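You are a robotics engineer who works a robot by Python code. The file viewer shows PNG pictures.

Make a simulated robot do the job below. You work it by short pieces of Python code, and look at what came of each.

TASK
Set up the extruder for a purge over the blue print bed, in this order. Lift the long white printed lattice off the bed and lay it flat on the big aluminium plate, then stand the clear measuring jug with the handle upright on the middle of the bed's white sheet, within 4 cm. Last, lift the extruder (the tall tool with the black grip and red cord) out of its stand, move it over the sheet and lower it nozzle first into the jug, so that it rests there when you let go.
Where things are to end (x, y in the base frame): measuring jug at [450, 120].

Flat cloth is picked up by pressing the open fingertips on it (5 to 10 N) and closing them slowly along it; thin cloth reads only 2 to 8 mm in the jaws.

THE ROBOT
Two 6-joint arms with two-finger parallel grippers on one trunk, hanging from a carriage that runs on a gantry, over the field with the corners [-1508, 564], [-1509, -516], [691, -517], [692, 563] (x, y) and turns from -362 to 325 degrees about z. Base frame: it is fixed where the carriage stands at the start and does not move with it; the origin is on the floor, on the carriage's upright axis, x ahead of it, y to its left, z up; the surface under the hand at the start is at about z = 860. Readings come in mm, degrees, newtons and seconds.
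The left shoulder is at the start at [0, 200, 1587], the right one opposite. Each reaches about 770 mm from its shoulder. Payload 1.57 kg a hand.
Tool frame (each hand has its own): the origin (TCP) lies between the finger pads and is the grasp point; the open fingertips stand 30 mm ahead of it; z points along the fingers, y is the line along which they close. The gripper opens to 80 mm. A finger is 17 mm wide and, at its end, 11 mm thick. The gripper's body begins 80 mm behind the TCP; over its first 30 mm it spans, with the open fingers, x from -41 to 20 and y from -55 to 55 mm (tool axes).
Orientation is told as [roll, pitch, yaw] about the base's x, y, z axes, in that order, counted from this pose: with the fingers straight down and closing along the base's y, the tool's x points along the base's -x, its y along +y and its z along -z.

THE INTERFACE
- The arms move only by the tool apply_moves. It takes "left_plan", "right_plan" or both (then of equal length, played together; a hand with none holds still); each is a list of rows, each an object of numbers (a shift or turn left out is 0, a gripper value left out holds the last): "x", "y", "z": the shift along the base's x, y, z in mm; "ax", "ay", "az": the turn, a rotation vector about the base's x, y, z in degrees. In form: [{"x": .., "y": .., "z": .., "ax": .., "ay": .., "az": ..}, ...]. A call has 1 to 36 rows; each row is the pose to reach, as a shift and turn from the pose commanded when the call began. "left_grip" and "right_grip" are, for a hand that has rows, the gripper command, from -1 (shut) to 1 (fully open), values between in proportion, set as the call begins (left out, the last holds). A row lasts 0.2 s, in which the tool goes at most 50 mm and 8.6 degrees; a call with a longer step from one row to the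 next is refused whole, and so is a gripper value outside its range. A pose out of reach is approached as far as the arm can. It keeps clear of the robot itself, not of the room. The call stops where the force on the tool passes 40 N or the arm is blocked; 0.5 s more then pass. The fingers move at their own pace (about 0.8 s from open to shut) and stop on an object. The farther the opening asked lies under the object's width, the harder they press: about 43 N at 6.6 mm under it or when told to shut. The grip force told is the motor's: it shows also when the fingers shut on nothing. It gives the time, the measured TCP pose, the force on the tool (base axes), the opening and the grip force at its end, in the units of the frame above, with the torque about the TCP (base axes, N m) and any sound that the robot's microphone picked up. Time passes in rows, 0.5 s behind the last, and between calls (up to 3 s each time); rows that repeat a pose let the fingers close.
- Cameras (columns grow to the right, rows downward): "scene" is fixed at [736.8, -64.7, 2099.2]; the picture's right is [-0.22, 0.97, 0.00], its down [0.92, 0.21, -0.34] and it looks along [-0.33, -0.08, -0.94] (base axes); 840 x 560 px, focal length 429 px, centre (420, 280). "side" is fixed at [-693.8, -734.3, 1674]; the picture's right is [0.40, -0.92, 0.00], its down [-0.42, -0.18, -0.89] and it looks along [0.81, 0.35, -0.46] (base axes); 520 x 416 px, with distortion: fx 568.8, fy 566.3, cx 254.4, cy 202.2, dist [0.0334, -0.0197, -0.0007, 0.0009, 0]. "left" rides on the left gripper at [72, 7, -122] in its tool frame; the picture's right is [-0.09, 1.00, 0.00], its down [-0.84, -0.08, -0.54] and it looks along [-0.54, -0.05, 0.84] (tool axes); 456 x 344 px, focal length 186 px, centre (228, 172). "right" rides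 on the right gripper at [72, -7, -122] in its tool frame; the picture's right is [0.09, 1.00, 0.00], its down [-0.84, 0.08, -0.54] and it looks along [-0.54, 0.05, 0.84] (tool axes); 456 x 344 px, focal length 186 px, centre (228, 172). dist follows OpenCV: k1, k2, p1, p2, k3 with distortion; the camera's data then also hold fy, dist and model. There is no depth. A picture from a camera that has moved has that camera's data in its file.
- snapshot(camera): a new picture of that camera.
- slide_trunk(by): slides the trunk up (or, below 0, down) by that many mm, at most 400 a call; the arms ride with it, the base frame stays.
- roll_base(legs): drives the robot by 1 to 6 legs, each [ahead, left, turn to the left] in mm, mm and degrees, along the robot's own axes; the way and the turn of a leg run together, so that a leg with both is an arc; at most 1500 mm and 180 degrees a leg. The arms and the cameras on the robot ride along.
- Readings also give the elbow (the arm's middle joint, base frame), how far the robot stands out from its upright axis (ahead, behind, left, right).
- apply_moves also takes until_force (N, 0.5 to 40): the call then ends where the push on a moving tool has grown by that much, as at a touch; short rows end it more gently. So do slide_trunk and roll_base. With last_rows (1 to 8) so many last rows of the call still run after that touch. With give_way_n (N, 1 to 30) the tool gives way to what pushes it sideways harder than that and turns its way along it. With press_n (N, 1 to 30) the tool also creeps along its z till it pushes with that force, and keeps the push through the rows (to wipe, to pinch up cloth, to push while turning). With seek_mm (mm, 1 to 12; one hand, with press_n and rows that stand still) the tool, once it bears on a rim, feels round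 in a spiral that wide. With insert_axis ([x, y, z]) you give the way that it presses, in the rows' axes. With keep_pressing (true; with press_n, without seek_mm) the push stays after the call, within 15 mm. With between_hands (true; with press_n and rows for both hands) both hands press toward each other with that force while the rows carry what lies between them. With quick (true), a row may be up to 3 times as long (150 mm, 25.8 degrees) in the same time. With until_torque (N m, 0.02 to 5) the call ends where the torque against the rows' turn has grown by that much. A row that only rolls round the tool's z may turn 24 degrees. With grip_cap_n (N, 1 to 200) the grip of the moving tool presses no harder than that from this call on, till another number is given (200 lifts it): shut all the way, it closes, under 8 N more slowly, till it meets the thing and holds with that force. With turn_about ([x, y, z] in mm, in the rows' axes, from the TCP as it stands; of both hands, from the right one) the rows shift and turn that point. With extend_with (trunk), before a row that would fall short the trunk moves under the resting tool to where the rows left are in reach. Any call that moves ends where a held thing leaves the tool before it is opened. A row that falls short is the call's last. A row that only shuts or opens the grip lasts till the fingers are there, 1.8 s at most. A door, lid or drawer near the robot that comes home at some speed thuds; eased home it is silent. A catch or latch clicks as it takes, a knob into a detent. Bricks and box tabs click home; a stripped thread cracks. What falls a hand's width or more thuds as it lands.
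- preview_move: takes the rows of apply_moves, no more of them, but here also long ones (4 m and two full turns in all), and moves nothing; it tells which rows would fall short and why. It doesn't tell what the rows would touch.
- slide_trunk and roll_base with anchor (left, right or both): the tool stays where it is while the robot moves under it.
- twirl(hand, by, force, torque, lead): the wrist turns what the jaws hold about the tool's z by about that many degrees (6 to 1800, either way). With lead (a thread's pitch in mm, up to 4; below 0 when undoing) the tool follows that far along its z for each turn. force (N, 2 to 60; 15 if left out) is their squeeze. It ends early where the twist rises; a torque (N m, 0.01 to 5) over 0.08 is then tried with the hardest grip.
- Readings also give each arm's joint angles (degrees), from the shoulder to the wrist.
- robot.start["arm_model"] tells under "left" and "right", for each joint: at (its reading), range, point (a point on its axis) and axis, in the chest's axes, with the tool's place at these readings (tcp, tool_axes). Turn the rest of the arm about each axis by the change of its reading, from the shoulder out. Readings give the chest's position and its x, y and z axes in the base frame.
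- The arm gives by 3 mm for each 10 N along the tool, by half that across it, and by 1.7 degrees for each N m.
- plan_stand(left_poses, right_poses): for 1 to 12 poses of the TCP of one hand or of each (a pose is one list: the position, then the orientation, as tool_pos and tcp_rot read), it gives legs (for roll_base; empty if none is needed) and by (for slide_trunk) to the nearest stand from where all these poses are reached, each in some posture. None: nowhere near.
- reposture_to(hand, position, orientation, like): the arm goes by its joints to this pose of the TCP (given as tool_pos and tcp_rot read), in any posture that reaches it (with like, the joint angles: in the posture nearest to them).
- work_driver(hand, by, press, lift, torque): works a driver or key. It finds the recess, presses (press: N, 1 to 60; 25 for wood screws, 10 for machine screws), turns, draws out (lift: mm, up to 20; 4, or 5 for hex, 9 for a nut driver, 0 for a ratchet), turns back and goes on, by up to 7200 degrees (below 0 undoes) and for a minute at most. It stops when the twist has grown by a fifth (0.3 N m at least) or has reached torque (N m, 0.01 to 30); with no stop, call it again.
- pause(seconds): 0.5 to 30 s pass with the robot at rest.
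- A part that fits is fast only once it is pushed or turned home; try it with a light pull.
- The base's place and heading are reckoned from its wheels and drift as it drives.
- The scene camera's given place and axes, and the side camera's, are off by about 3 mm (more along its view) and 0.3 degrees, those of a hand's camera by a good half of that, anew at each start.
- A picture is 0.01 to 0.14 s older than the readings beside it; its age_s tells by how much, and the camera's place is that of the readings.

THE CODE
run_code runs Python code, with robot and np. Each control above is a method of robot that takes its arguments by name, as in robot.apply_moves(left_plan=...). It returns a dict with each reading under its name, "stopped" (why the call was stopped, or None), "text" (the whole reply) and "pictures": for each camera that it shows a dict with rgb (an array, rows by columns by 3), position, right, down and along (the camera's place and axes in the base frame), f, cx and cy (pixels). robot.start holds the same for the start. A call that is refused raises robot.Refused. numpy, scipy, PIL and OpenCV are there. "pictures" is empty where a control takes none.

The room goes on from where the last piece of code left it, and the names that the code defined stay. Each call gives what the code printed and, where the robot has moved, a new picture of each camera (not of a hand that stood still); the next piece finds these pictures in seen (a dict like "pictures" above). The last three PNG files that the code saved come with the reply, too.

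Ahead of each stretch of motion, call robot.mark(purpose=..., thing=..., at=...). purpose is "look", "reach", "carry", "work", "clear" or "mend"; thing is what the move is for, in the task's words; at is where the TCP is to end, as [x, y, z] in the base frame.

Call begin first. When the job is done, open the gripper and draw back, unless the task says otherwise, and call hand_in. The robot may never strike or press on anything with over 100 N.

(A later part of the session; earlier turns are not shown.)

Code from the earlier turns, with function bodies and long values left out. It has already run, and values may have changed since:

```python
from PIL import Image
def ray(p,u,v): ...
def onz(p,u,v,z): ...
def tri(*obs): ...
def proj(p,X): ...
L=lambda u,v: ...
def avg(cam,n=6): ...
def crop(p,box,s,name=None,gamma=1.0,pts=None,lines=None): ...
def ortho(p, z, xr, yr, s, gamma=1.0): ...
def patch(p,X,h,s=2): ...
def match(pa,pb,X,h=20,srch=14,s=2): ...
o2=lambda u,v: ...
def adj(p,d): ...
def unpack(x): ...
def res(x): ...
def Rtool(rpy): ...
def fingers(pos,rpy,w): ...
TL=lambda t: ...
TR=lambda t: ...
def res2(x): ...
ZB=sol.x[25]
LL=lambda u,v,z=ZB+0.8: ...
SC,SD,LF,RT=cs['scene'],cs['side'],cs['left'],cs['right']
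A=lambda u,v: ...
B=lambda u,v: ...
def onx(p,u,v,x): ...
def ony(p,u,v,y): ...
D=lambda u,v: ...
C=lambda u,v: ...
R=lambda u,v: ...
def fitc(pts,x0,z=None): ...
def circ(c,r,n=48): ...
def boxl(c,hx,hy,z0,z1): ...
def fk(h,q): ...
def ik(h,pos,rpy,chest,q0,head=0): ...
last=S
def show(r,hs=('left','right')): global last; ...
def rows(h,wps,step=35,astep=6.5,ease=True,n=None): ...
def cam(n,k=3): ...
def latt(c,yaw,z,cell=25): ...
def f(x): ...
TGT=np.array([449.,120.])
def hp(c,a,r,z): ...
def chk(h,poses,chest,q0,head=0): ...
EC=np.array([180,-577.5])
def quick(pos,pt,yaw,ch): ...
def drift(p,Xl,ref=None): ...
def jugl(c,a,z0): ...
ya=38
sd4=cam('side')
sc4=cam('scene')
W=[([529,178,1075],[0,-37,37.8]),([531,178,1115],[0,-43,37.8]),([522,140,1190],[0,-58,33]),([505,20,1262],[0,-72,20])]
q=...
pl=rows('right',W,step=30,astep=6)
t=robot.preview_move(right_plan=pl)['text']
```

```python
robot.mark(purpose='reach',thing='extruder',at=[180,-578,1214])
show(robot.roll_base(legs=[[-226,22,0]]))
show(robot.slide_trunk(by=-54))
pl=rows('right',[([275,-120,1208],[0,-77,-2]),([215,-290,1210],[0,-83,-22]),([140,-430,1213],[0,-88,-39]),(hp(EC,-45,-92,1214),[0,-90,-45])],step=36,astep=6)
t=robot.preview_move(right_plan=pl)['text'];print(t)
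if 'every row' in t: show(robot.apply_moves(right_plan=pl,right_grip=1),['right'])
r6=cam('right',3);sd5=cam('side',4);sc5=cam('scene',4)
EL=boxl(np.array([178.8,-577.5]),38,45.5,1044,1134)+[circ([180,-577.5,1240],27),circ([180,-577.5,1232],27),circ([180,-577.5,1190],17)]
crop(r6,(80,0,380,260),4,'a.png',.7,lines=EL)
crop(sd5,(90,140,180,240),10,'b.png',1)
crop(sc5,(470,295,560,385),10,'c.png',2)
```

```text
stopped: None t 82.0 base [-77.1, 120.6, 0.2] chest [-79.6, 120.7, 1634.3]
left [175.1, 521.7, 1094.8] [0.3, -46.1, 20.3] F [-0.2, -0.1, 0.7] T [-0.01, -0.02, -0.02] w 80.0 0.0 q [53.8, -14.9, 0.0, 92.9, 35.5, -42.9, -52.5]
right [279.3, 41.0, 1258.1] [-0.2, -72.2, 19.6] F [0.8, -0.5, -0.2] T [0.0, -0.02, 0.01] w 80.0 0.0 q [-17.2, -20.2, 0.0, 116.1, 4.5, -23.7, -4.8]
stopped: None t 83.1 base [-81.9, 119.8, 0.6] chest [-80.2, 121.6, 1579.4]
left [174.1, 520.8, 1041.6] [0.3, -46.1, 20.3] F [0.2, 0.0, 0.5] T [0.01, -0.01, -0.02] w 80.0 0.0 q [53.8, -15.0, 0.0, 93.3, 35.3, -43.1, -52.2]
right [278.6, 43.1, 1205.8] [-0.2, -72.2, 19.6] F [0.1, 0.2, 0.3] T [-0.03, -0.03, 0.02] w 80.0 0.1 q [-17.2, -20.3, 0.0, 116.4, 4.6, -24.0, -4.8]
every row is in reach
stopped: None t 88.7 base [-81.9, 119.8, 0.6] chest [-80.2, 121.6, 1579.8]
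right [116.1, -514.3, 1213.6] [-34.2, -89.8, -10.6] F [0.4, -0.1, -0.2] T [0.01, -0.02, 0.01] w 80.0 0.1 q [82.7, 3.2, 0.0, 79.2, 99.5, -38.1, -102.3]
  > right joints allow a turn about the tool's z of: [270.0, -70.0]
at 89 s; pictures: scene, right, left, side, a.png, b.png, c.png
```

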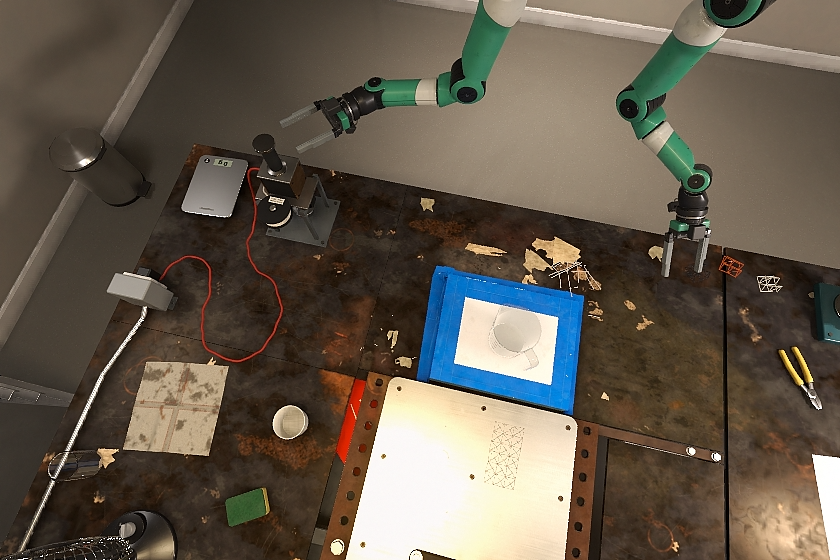

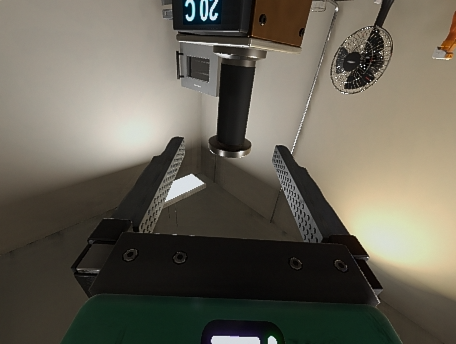

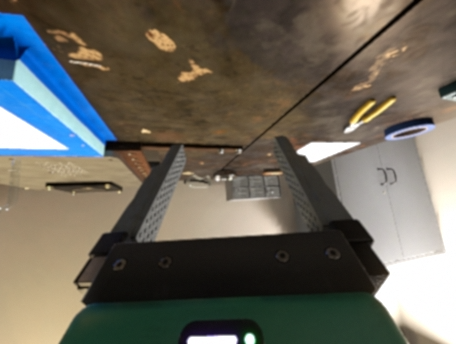

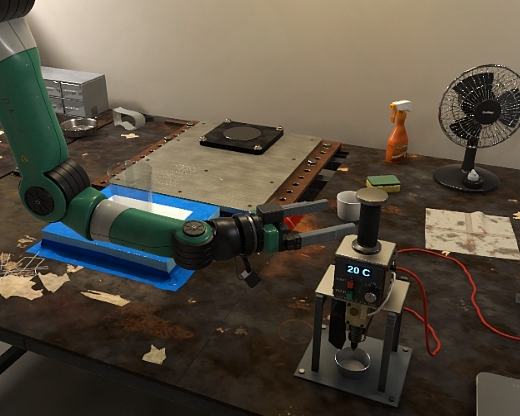

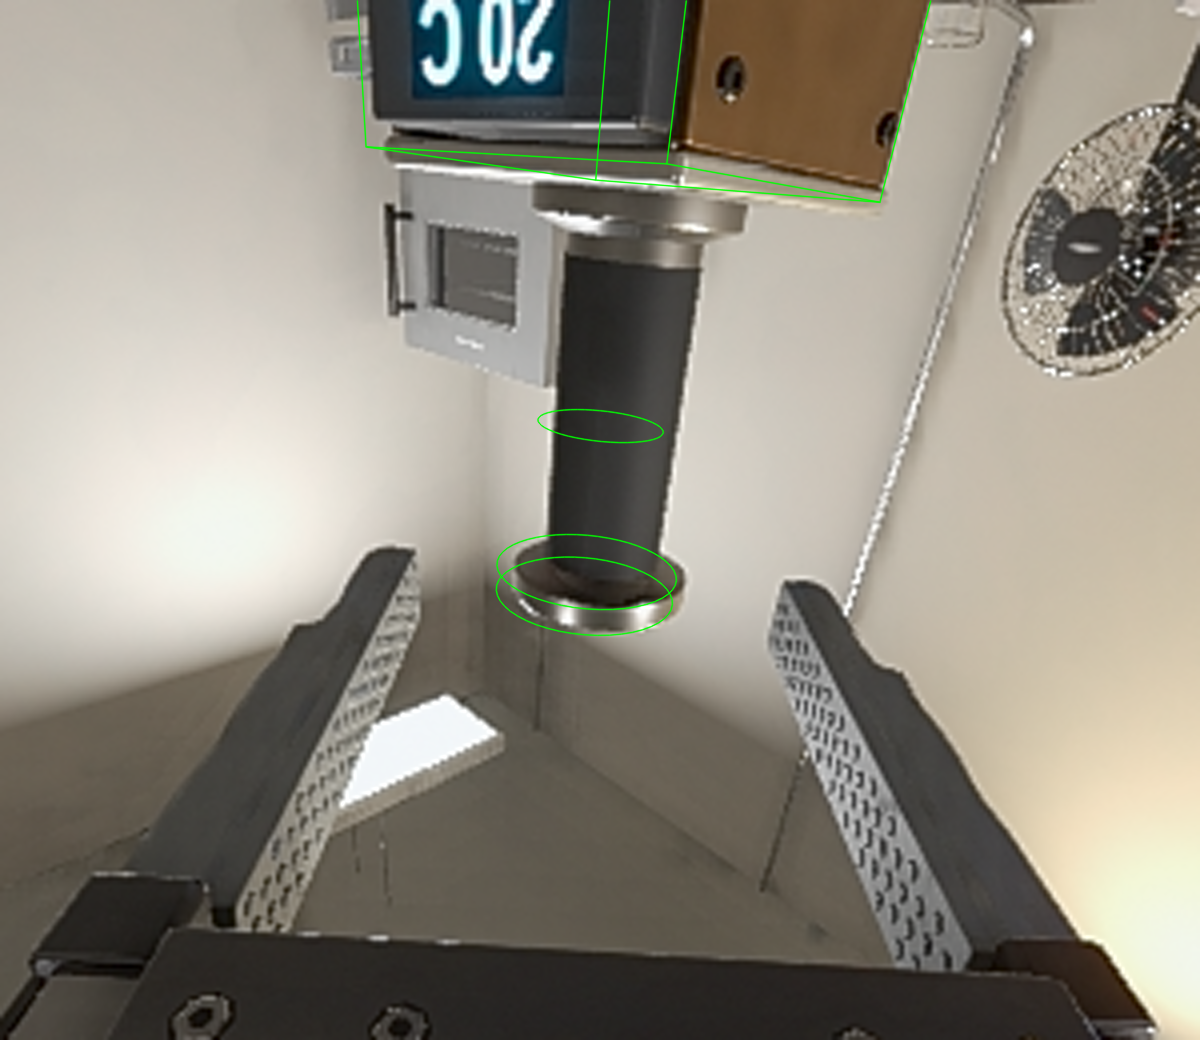

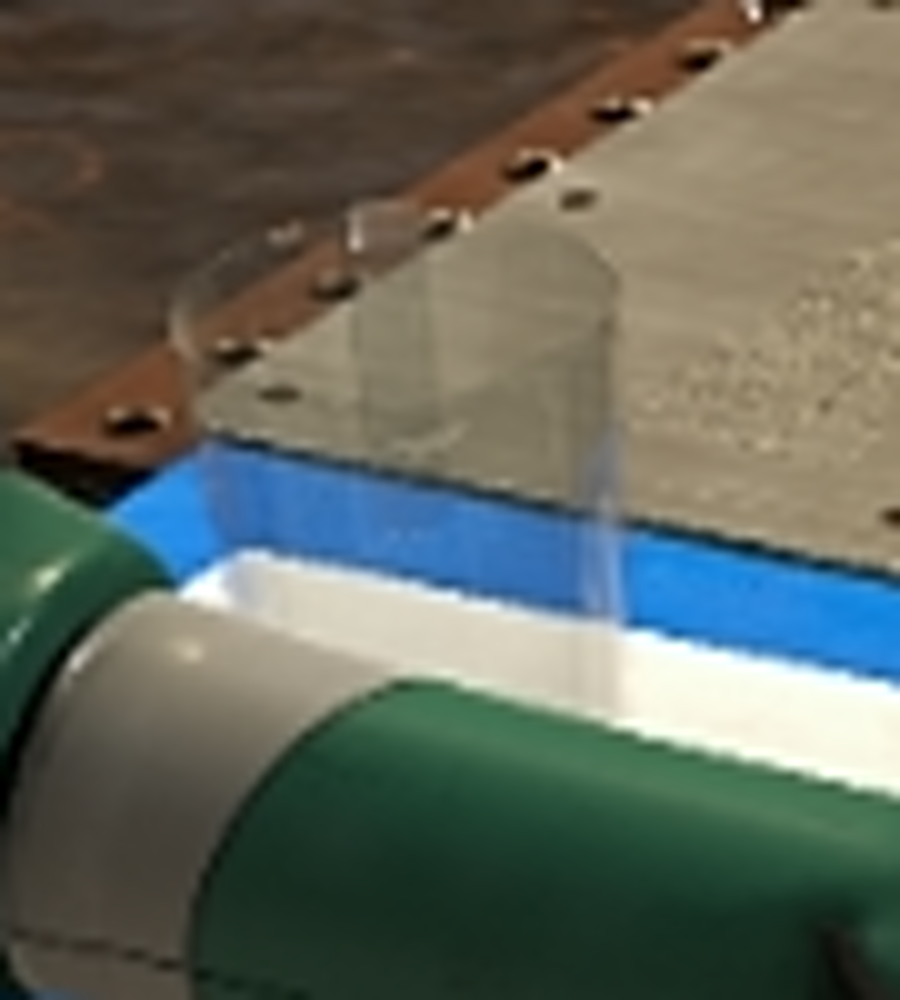

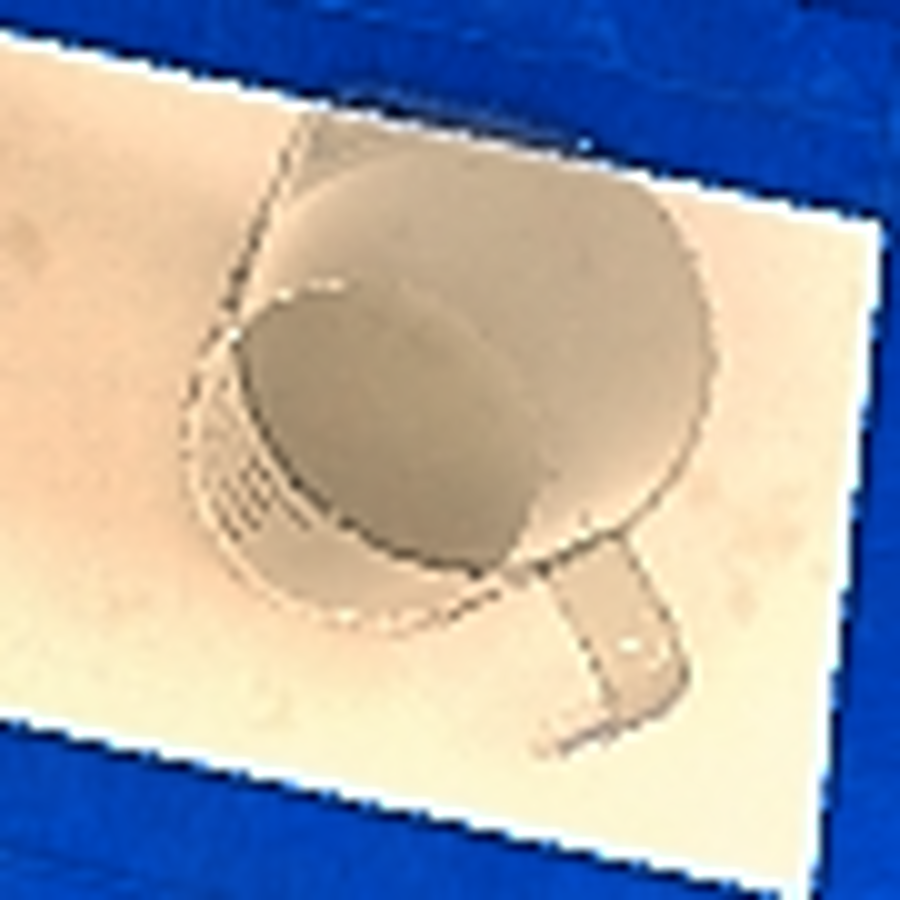

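```python
Rr=lambda u,v:(r6,80+u/4,v/4)
A=lambda u,v:(SC,235+u/8,125+v/8)
B=lambda u,v:(SD,290+u/5,180+v/5)
print('cap top',tri(A(228,140),B(411,74)),tri(A(228,140),B(411,74),Rr(597,597)))
print('flange',tri(A(338,340),B(383,325)),tri(A(338,340),B(383,325),Rr(640,222)))
print('corner -x+y top',tri(A(508,266),B(228,368)),tri(A(508,266),B(228,368),Rr(678,187)))
print('corner +x+y top',tri(A(441,461),B(284,268)),tri(A(441,461),B(284,268),Rr(882,215)))
for nm,uv,X in (('cap',(597,597),[182.1,-577.4,1240.3]),('c1',(678,187),[141.2,-532.4,1134.7]),('c2',(882,215),[217,-531.4,1134]),('c3',(385,163),[140.1,-623.8,1134])):
    o,d=ray(*Rr(*uv));X=np.array(X);print(nm,(o+d*((X-o)@d)-X).round(1))
Rm=Rtool(last['right_tcp_rot']);p0=np.array(last['right_tool_pos'])
for u,v in [(417,560),(420,620),(783,588),(769,648)]:
    o,d=ray(*Rr(u,v));o=Rm.T@(o-p0);d=Rm.T@d;print('pad',(o+d*(29-o[2])/d[2]).round(1))
for u,v in [(553,420),(680,430),(565,260),(700,272),(547,540),(662,548)]:
    o,d=ray(*Rr(u,v));o=Rm.T@(o-p0);d=Rm.T@d;print('grip',(o+d*(91-o[2])/d[2]).round(1))
C=lambda u,v:(sc5,470+u/10,295+v/10);D=lambda u,v:(sd5,90+u/10,140+v/10)
print(fitc([C(236,350),C(255,420),C(297,487),C(345,525),C(410,558),C(475,573),C(545,566),C(620,532),C(680,468),C(712,370),C(700,280),C(660,205),C(585,146),D(176,325),D(230,262),D(287,237),D(560,235),D(612,280),D(600,325),D(195,368)],[450,117,1054,58]))
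print(fitc([C(185,440),C(200,520),C(250,590),C(375,630),C(440,620),C(500,590),C(195,390)],[450,117,910,50],910.5))
print('handle',onz(*C(650,695),1045),onz(*C(590,560),1048))
```

```text
cap top (array([ 182.1, -577.4, 1240.3]), [0.2, 0.2]) (array([ 182.9, -576.5, 1241. ]), [0.4, 1.4, 1.4])
flange (array([ 183.4, -576.3, 1139.1]), [0.6, 0.6]) (array([ 183.9, -575.7, 1140.9]), [0.9, 2.0, 2.0])
corner -x+y top (array([ 141.2, -532.4, 1134.7]), [0.2, 0.2]) (array([ 142.1, -531.6, 1135.8]), [0.2, 1.6, 1.6])
corner +x+y top (array([ 217. , -531.4, 1134. ]), [0.8, 0.8]) (array([ 217.1, -531.2, 1135.1]), [1.0, 1.3, 1.2])
cap [1.1 2.2 1.2]
c1 [1.5 1.8 2.2]
c2 [0.3 0.4 2.3]
c3 [4.3 2.7 2.6]
pad [  6.8 -37.9  29. ]
pad [ -7.5 -37.8  29. ]
pad [ 7.3 40.7 29. ]
pad [-7.7 41.  29. ]
grip [ 23.3 -12.8  91. ]
grip [23.7 21.9 91. ]
grip [ 61.1 -12.2  91. ]
grip [61.5 21.  91. ]
grip [-11.2 -12.5  91. ]
grip [-10.7  21.8  91. ]
(array([ 449.7,  116.2, 1052.5,   58.8]), array([ 0.7,  0.7,  1. , -0. , -0.1,  0.3, -0.1, -0.3, -0.2,  0.4,  0.7,
        1.1, -0.2, -2. , -1. ,  0.8,  0.2, -1.6, -1.1,  0.8,  0. ]))
(array([450.3, 116.1, 910.5,  50.6]), array([-0.1,  0.4,  1. , -1.2, -0.8,  1.1, -0.5,  0. ]))
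handle [ 526.7074401   172.44199889 1045.        ] [ 497.78255923  153.04286379 1048.        ]
at 89 s; pictures: none, as the robot has not moved
```

```python
JF=np.array([450.,116.2])
Rm=Rtool(last['right_tcp_rot']);p0=np.array(last['right_tool_pos'])
g=p0+92*Rm[:,2]+3.1*Rm[:,1];g[2]=1215;print(g)
robot.mark(purpose='reach',thing='extruder',at=[float(v) for v in g.round()])
pl=rows('right',[(g,[0,-90,-45])],step=18)
t=robot.preview_move(right_plan=pl)['text'];print(t)
if 'every row' in t: show(robot.apply_moves(right_plan=pl,right_grip=0.5),['right'])
r7=cam('right',2)
crop(r7,(80,0,380,280),4,'a.png',.7)
crop(cam('side'),(260,160,430,380),5,'b.png',.7)
```

```text
[ 183.56440771 -576.92659081 1215.        ]
every row is in reach
stopped: None t 90.6 base [-81.9, 119.8, 0.6] chest [-80.2, 121.6, 1579.8]
right [182.6, -576.6, 1213.6] [-97.4, -89.9, 52.6] F [-0.6, 0.0, 0.0] T [-0.02, -0.05, 0.03] w 60.0 0.0 q [73.4, 20.1, 0.0, 55.0, 115.8, -31.6, -119.6]
  > right joints allow a turn about the tool's z of: [290.0, -50.0]
at 91 s; pictures: scene, right, side, a.png, b.png
```

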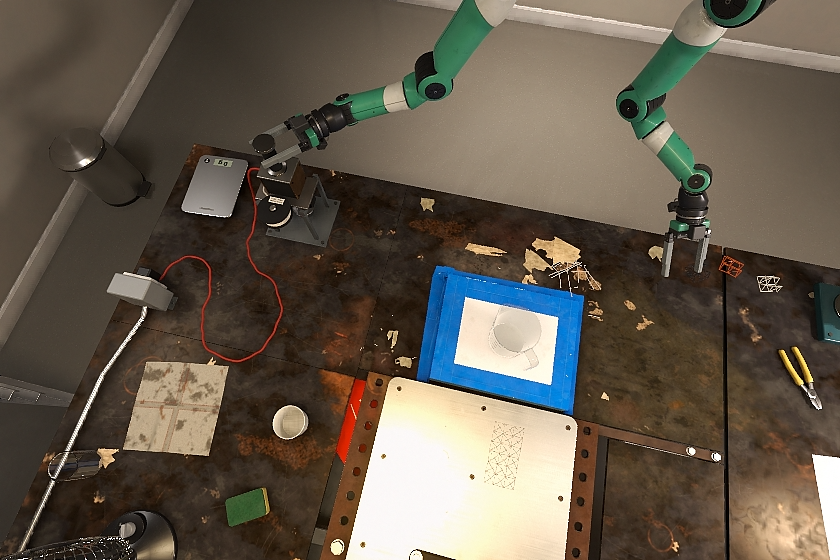

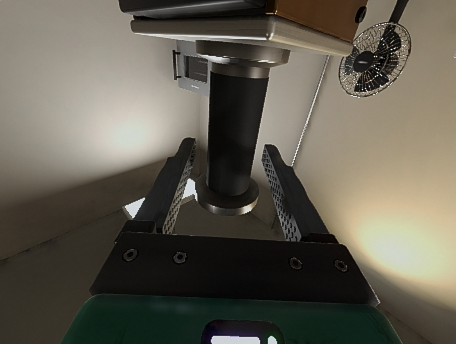

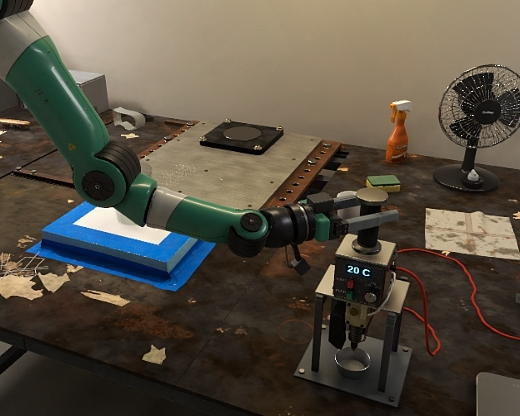

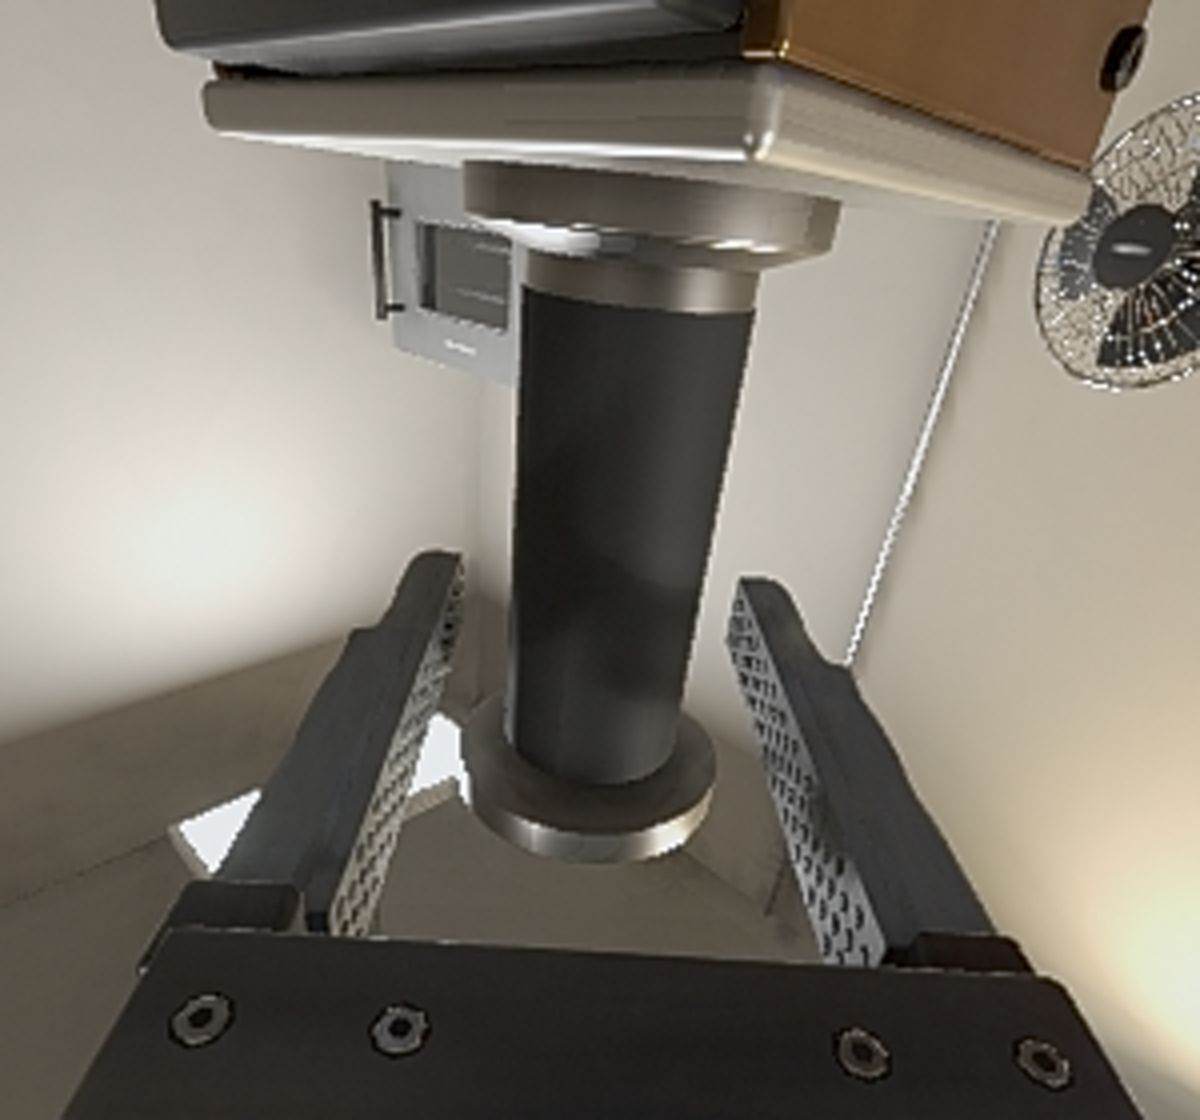

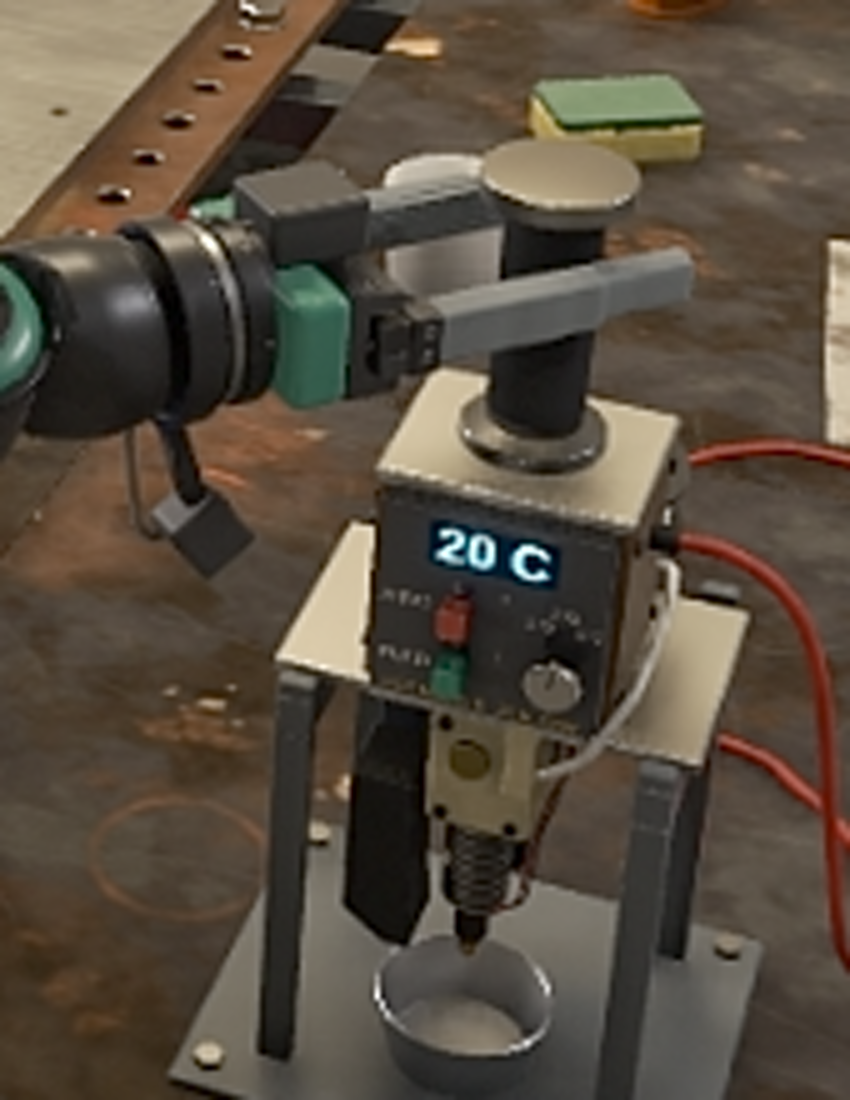

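```python
show(robot.apply_moves(right_plan=[{}]*2,right_grip=-1,grip_cap_n=200),['right'])
G0=dict(last);rg=cam('right',2)
robot.mark(purpose='carry',thing='extruder',at=[452,119,1225])
show(robot.apply_moves(right_plan=[dict(z=z) for z in (3,8,14,20,24)]),['right'])
r8=cam('right',2);sd6=cam('side',3);sc6=cam('scene',3)
Image.fromarray(np.hstack([crop(p,(100,0,380,240),2.5,None,.7) for p in (rg,r8)])).save('a.png')
crop(sd6,(290,160,430,400),5,'b.png',.6)
crop(sc6,(235,115,345,255),8,'c.png',0.6)
```

```text
stopped: None t 91.5 base [-81.9, 119.8, 0.6] chest [-80.1, 121.6, 1579.8]
right [182.7, -576.9, 1213.7] [-112.0, -89.9, 66.7] F [2.3, -0.2, -0.6] T [-0.02, -0.02, 0.06] w 34.3 42.9 q [73.2, 20.0, 0.0, 55.1, 116.1, -31.2, -119.9]
  > left_mean force: [0.16, -0.17, -0.19]
  > right_mean force: [0.19, -0.08, 0.01]
  > right joints allow a turn about the tool's z of: [290.0, -50.0]
stopped: None t 93.7 base [-81.9, 119.8, 0.6] chest [-79.9, 120.6, 1579.9]
right [183.4, -576.0, 1240.2] [-148.8, -90.0, 103.6] F [-0.7, -1.0, -12.6] T [-0.04, 0.07, 0.02] w 34.3 43.3 q [73.1, 18.0, 0.0, 64.9, 103.6, -28.4, -105.4]
  > right joints allow a turn about the tool's z of: [280.0, -60.0]
at 94 s; pictures: scene, right, side, a.png, b.png, c.png
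```

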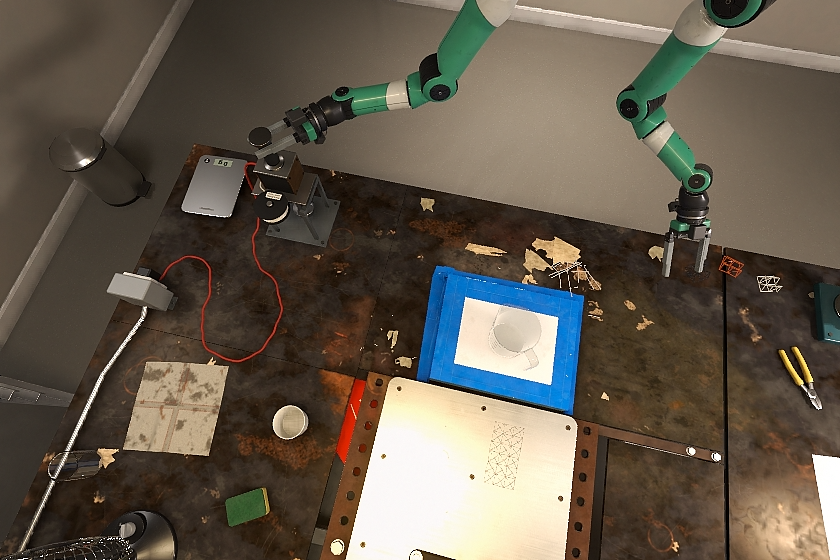

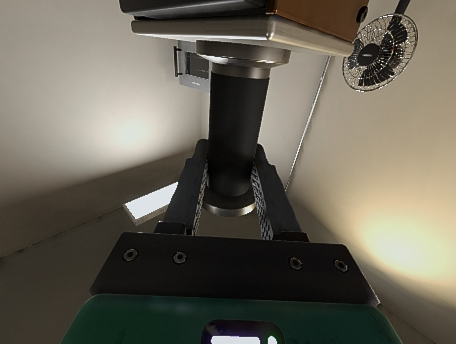

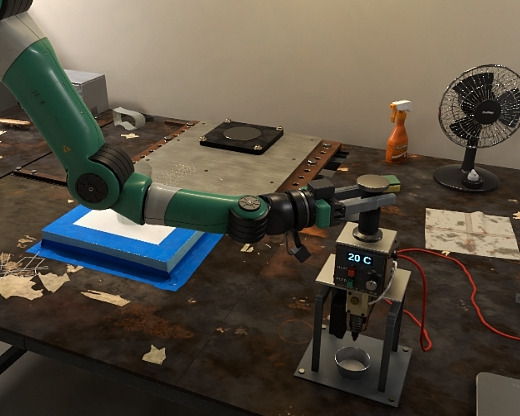

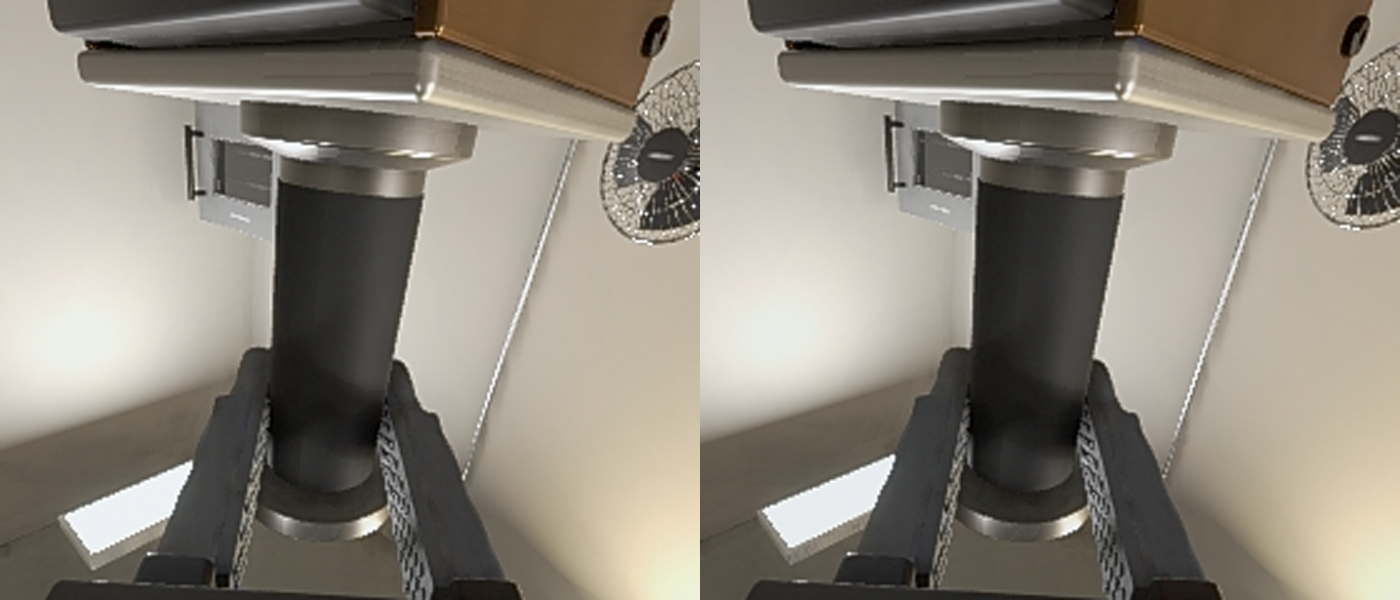

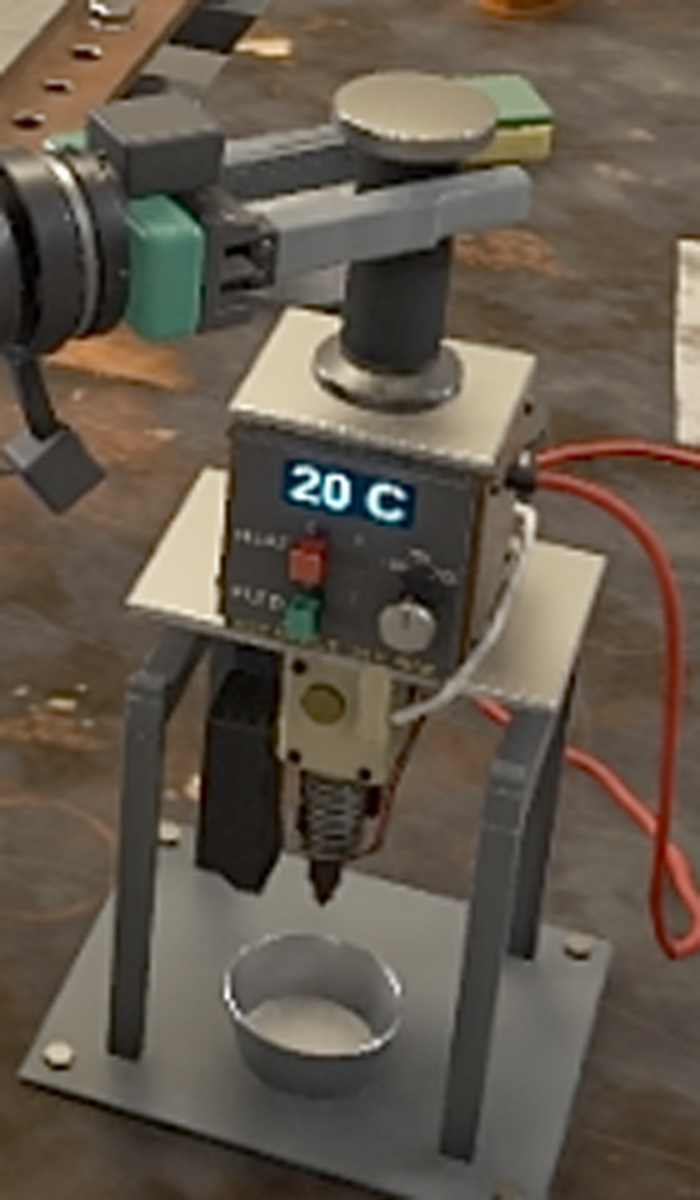

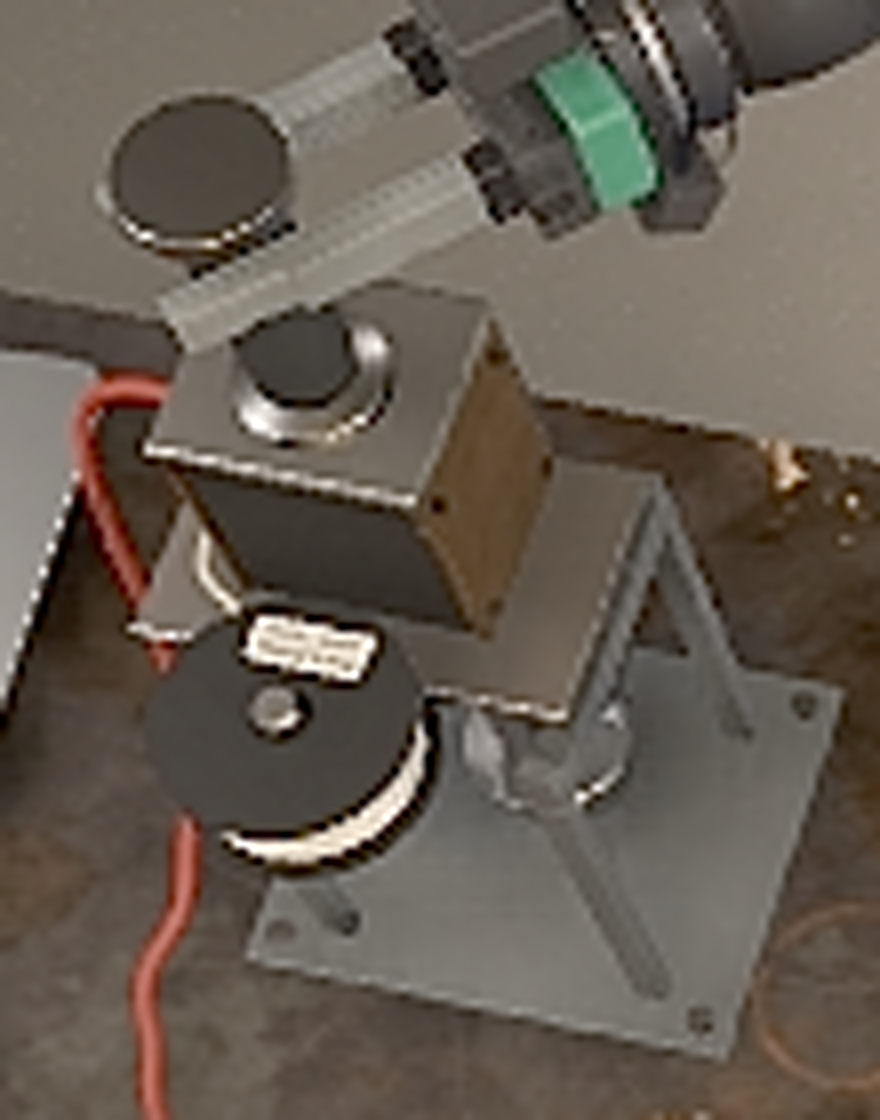

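```python
W1=[([183.4,-576.5,1340],[0,-90,-45]),([205,-576,1384],[0,-90,-45]),([310,-562,1394],[0,-90,-42])]
W2=[([440,-400,1394],[0,-90,-29]),([495,-140,1394],[0,-90,-12]),([453,119,1394],[0,-90,0])]
print(robot.preview_move(right_plan=rows('right',W1+W2+[([453,119,1220],[0,-90,0])],n=36,ease=False))['text'])
chk('right',W1+W2+[([453,119,1220],[0,-90,0]),([373,119,1220],[0,-90,0])],last['chest position'],last['right_joint angles'])
pl=rows('right',W1,step=22)
t=robot.preview_move(right_plan=pl)['text'];print(t)
if 'every row' in t: show(robot.apply_moves(right_plan=pl),['right'])
sd7=cam('side',3);sc7=cam('scene',3);G1=dict(last)
crop(sd7,(290,40,470,380),4,'b.png',.6)
```

```text
every row is in reach
right chest [-79.9, 120.6, 1579.9] 0
   [ 183. -576. 1340.] [0, -90, -45] [ 73.  17.  91.  60. -33. -56.] 0.0
   [ 205 -576 1384] [0, -90, -45] [ 70.  20.  97.  45. -36. -39.] 0.0
   [ 310 -562 1394] [0, -90, -42] [ 56.  28.  86.  32. -28. -29.] 0.0
   [ 440 -400 1394] [0, -90, -29] [ 33.  25.  91.  10. -26.  -9.] 0.0
   [ 495 -140 1394] [0, -90, -12] [  2.  20. 100. -19. -31.  16.] 0.0
   [ 453  119 1394] [0, -90, 0] [-33.  22.  97. -53. -42.  45.] 0.0
   [ 453  119 1220] [0, -90, 0] [ -33.   23.   52. -112.  -36.  117.] 0.0
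   [ 373  119 1220] [0, -90, 0] [-41.   8.  75. -99. -42. 101.] 0.0
every row is in reach
stopped: None t 97.6 base [-81.9, 119.8, 0.6] chest [-80.1, 120.7, 1579.9]
right [311.8, -563.0, 1392.3] [-111.5, -89.8, 69.4] F [-0.3, -0.1, -12.8] T [-0.03, 0.03, -0.02] w 34.3 42.8 q [56.5, 28.3, 0.0, 85.2, 32.2, -27.1, -29.4]
  > right joints allow a turn about the tool's z of: [200.0, -140.0]
at 98 s; pictures: scene, right, side, b.png
```

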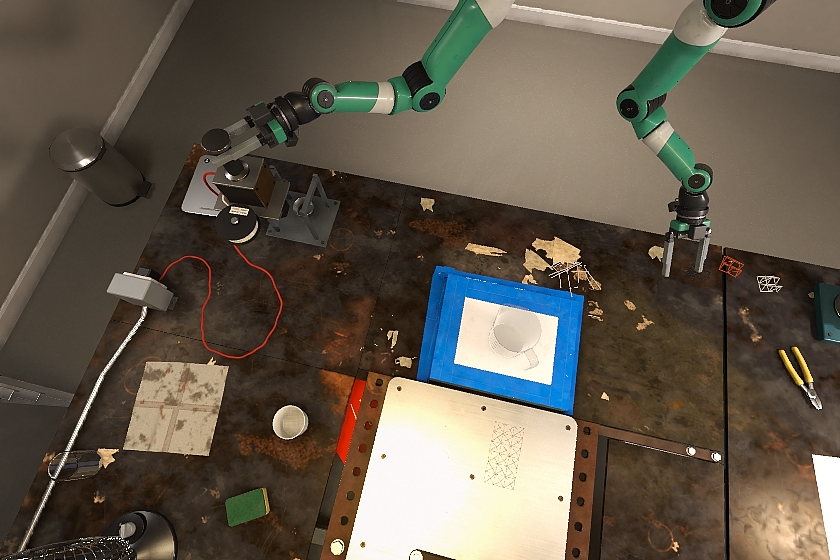

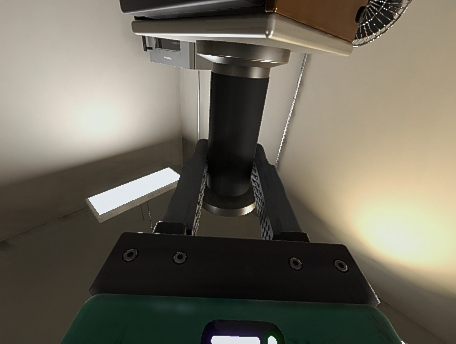

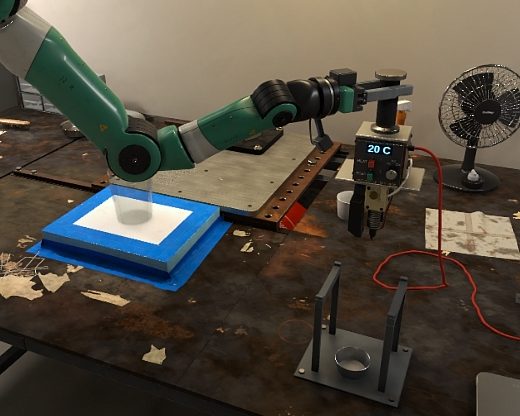

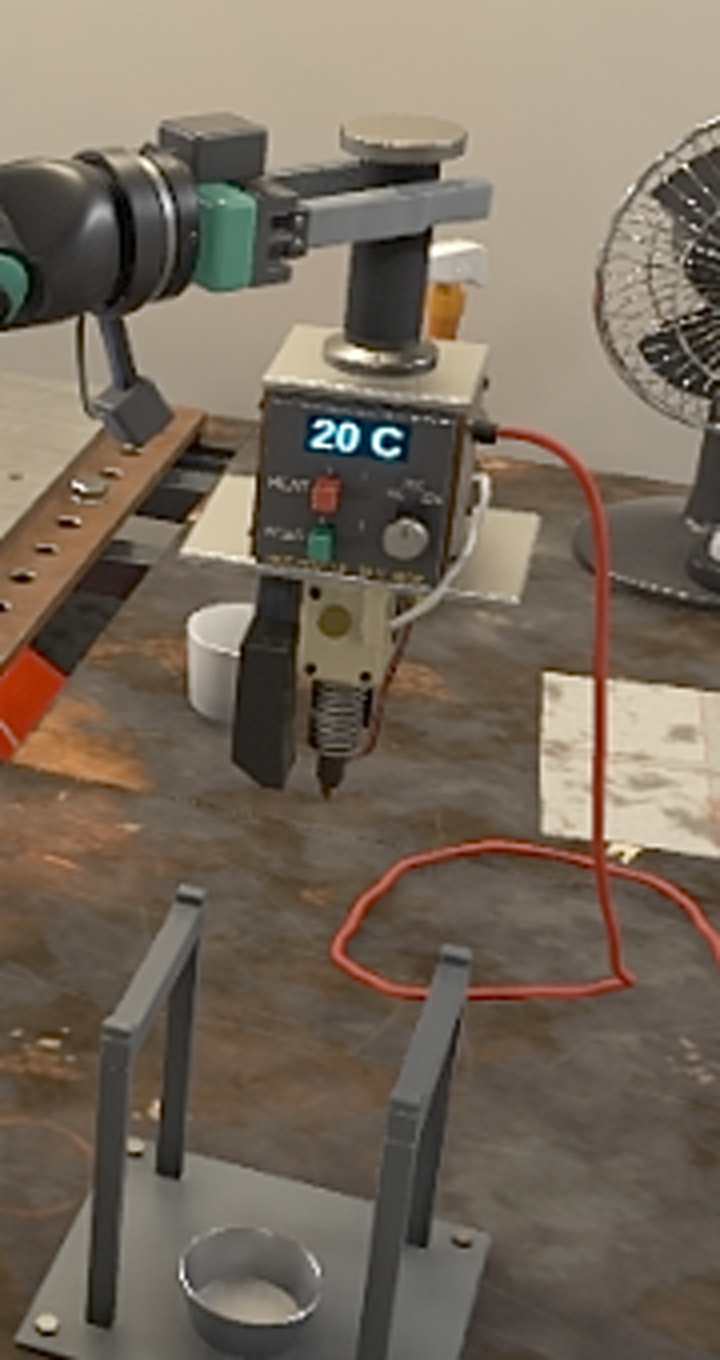

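```python
for x in (285,295,312): print(onx(sd7,290+327/4,40+800/4,x))
robot.mark(purpose='carry',thing='extruder',at=[453,119,1228])
W2=[([440,-400,1397],[0,-90,-29]),([485,-140,1397],[0,-90,-13]),([454,121,1394],[0,-90,0])]
pl=rows('right',W2,step=32)
t=robot.preview_move(right_plan=pl)['text'];print(t,len(pl))
if 'every row' in t: show(robot.apply_moves(right_plan=pl),['right'])
sd8=cam('side',3);sc8=cam('scene',3);G2=dict(last);lf8=cam('left',3)
crop(sd8,(40,0,220,250),5,'a.png',.7)
crop(sc8,(460,250,630,400),6,'b.png',.8)
```

```text
[ 285.  -567.3 1091. ]
[ 295.  -565.6 1085. ]
[ 312.  -562.7 1074.8]
every row is in reach 30
stopped: None t 104.9 base [-81.9, 119.8, 0.6] chest [-80.6, 120.6, 1580.0]
right [452.3, 120.3, 1394.5] [83.1, -89.6, -82.7] F [-0.2, -0.2, -13.4] T [-0.11, 0.06, -0.04] w 34.3 43.2 q [-32.6, 21.9, 0.0, 96.9, -53.1, -42.4, 44.8]
  > right joints allow a turn about the tool's z of: [120.0, -210.0]
at 105 s; pictures: scene, right, side, a.png, b.png
```

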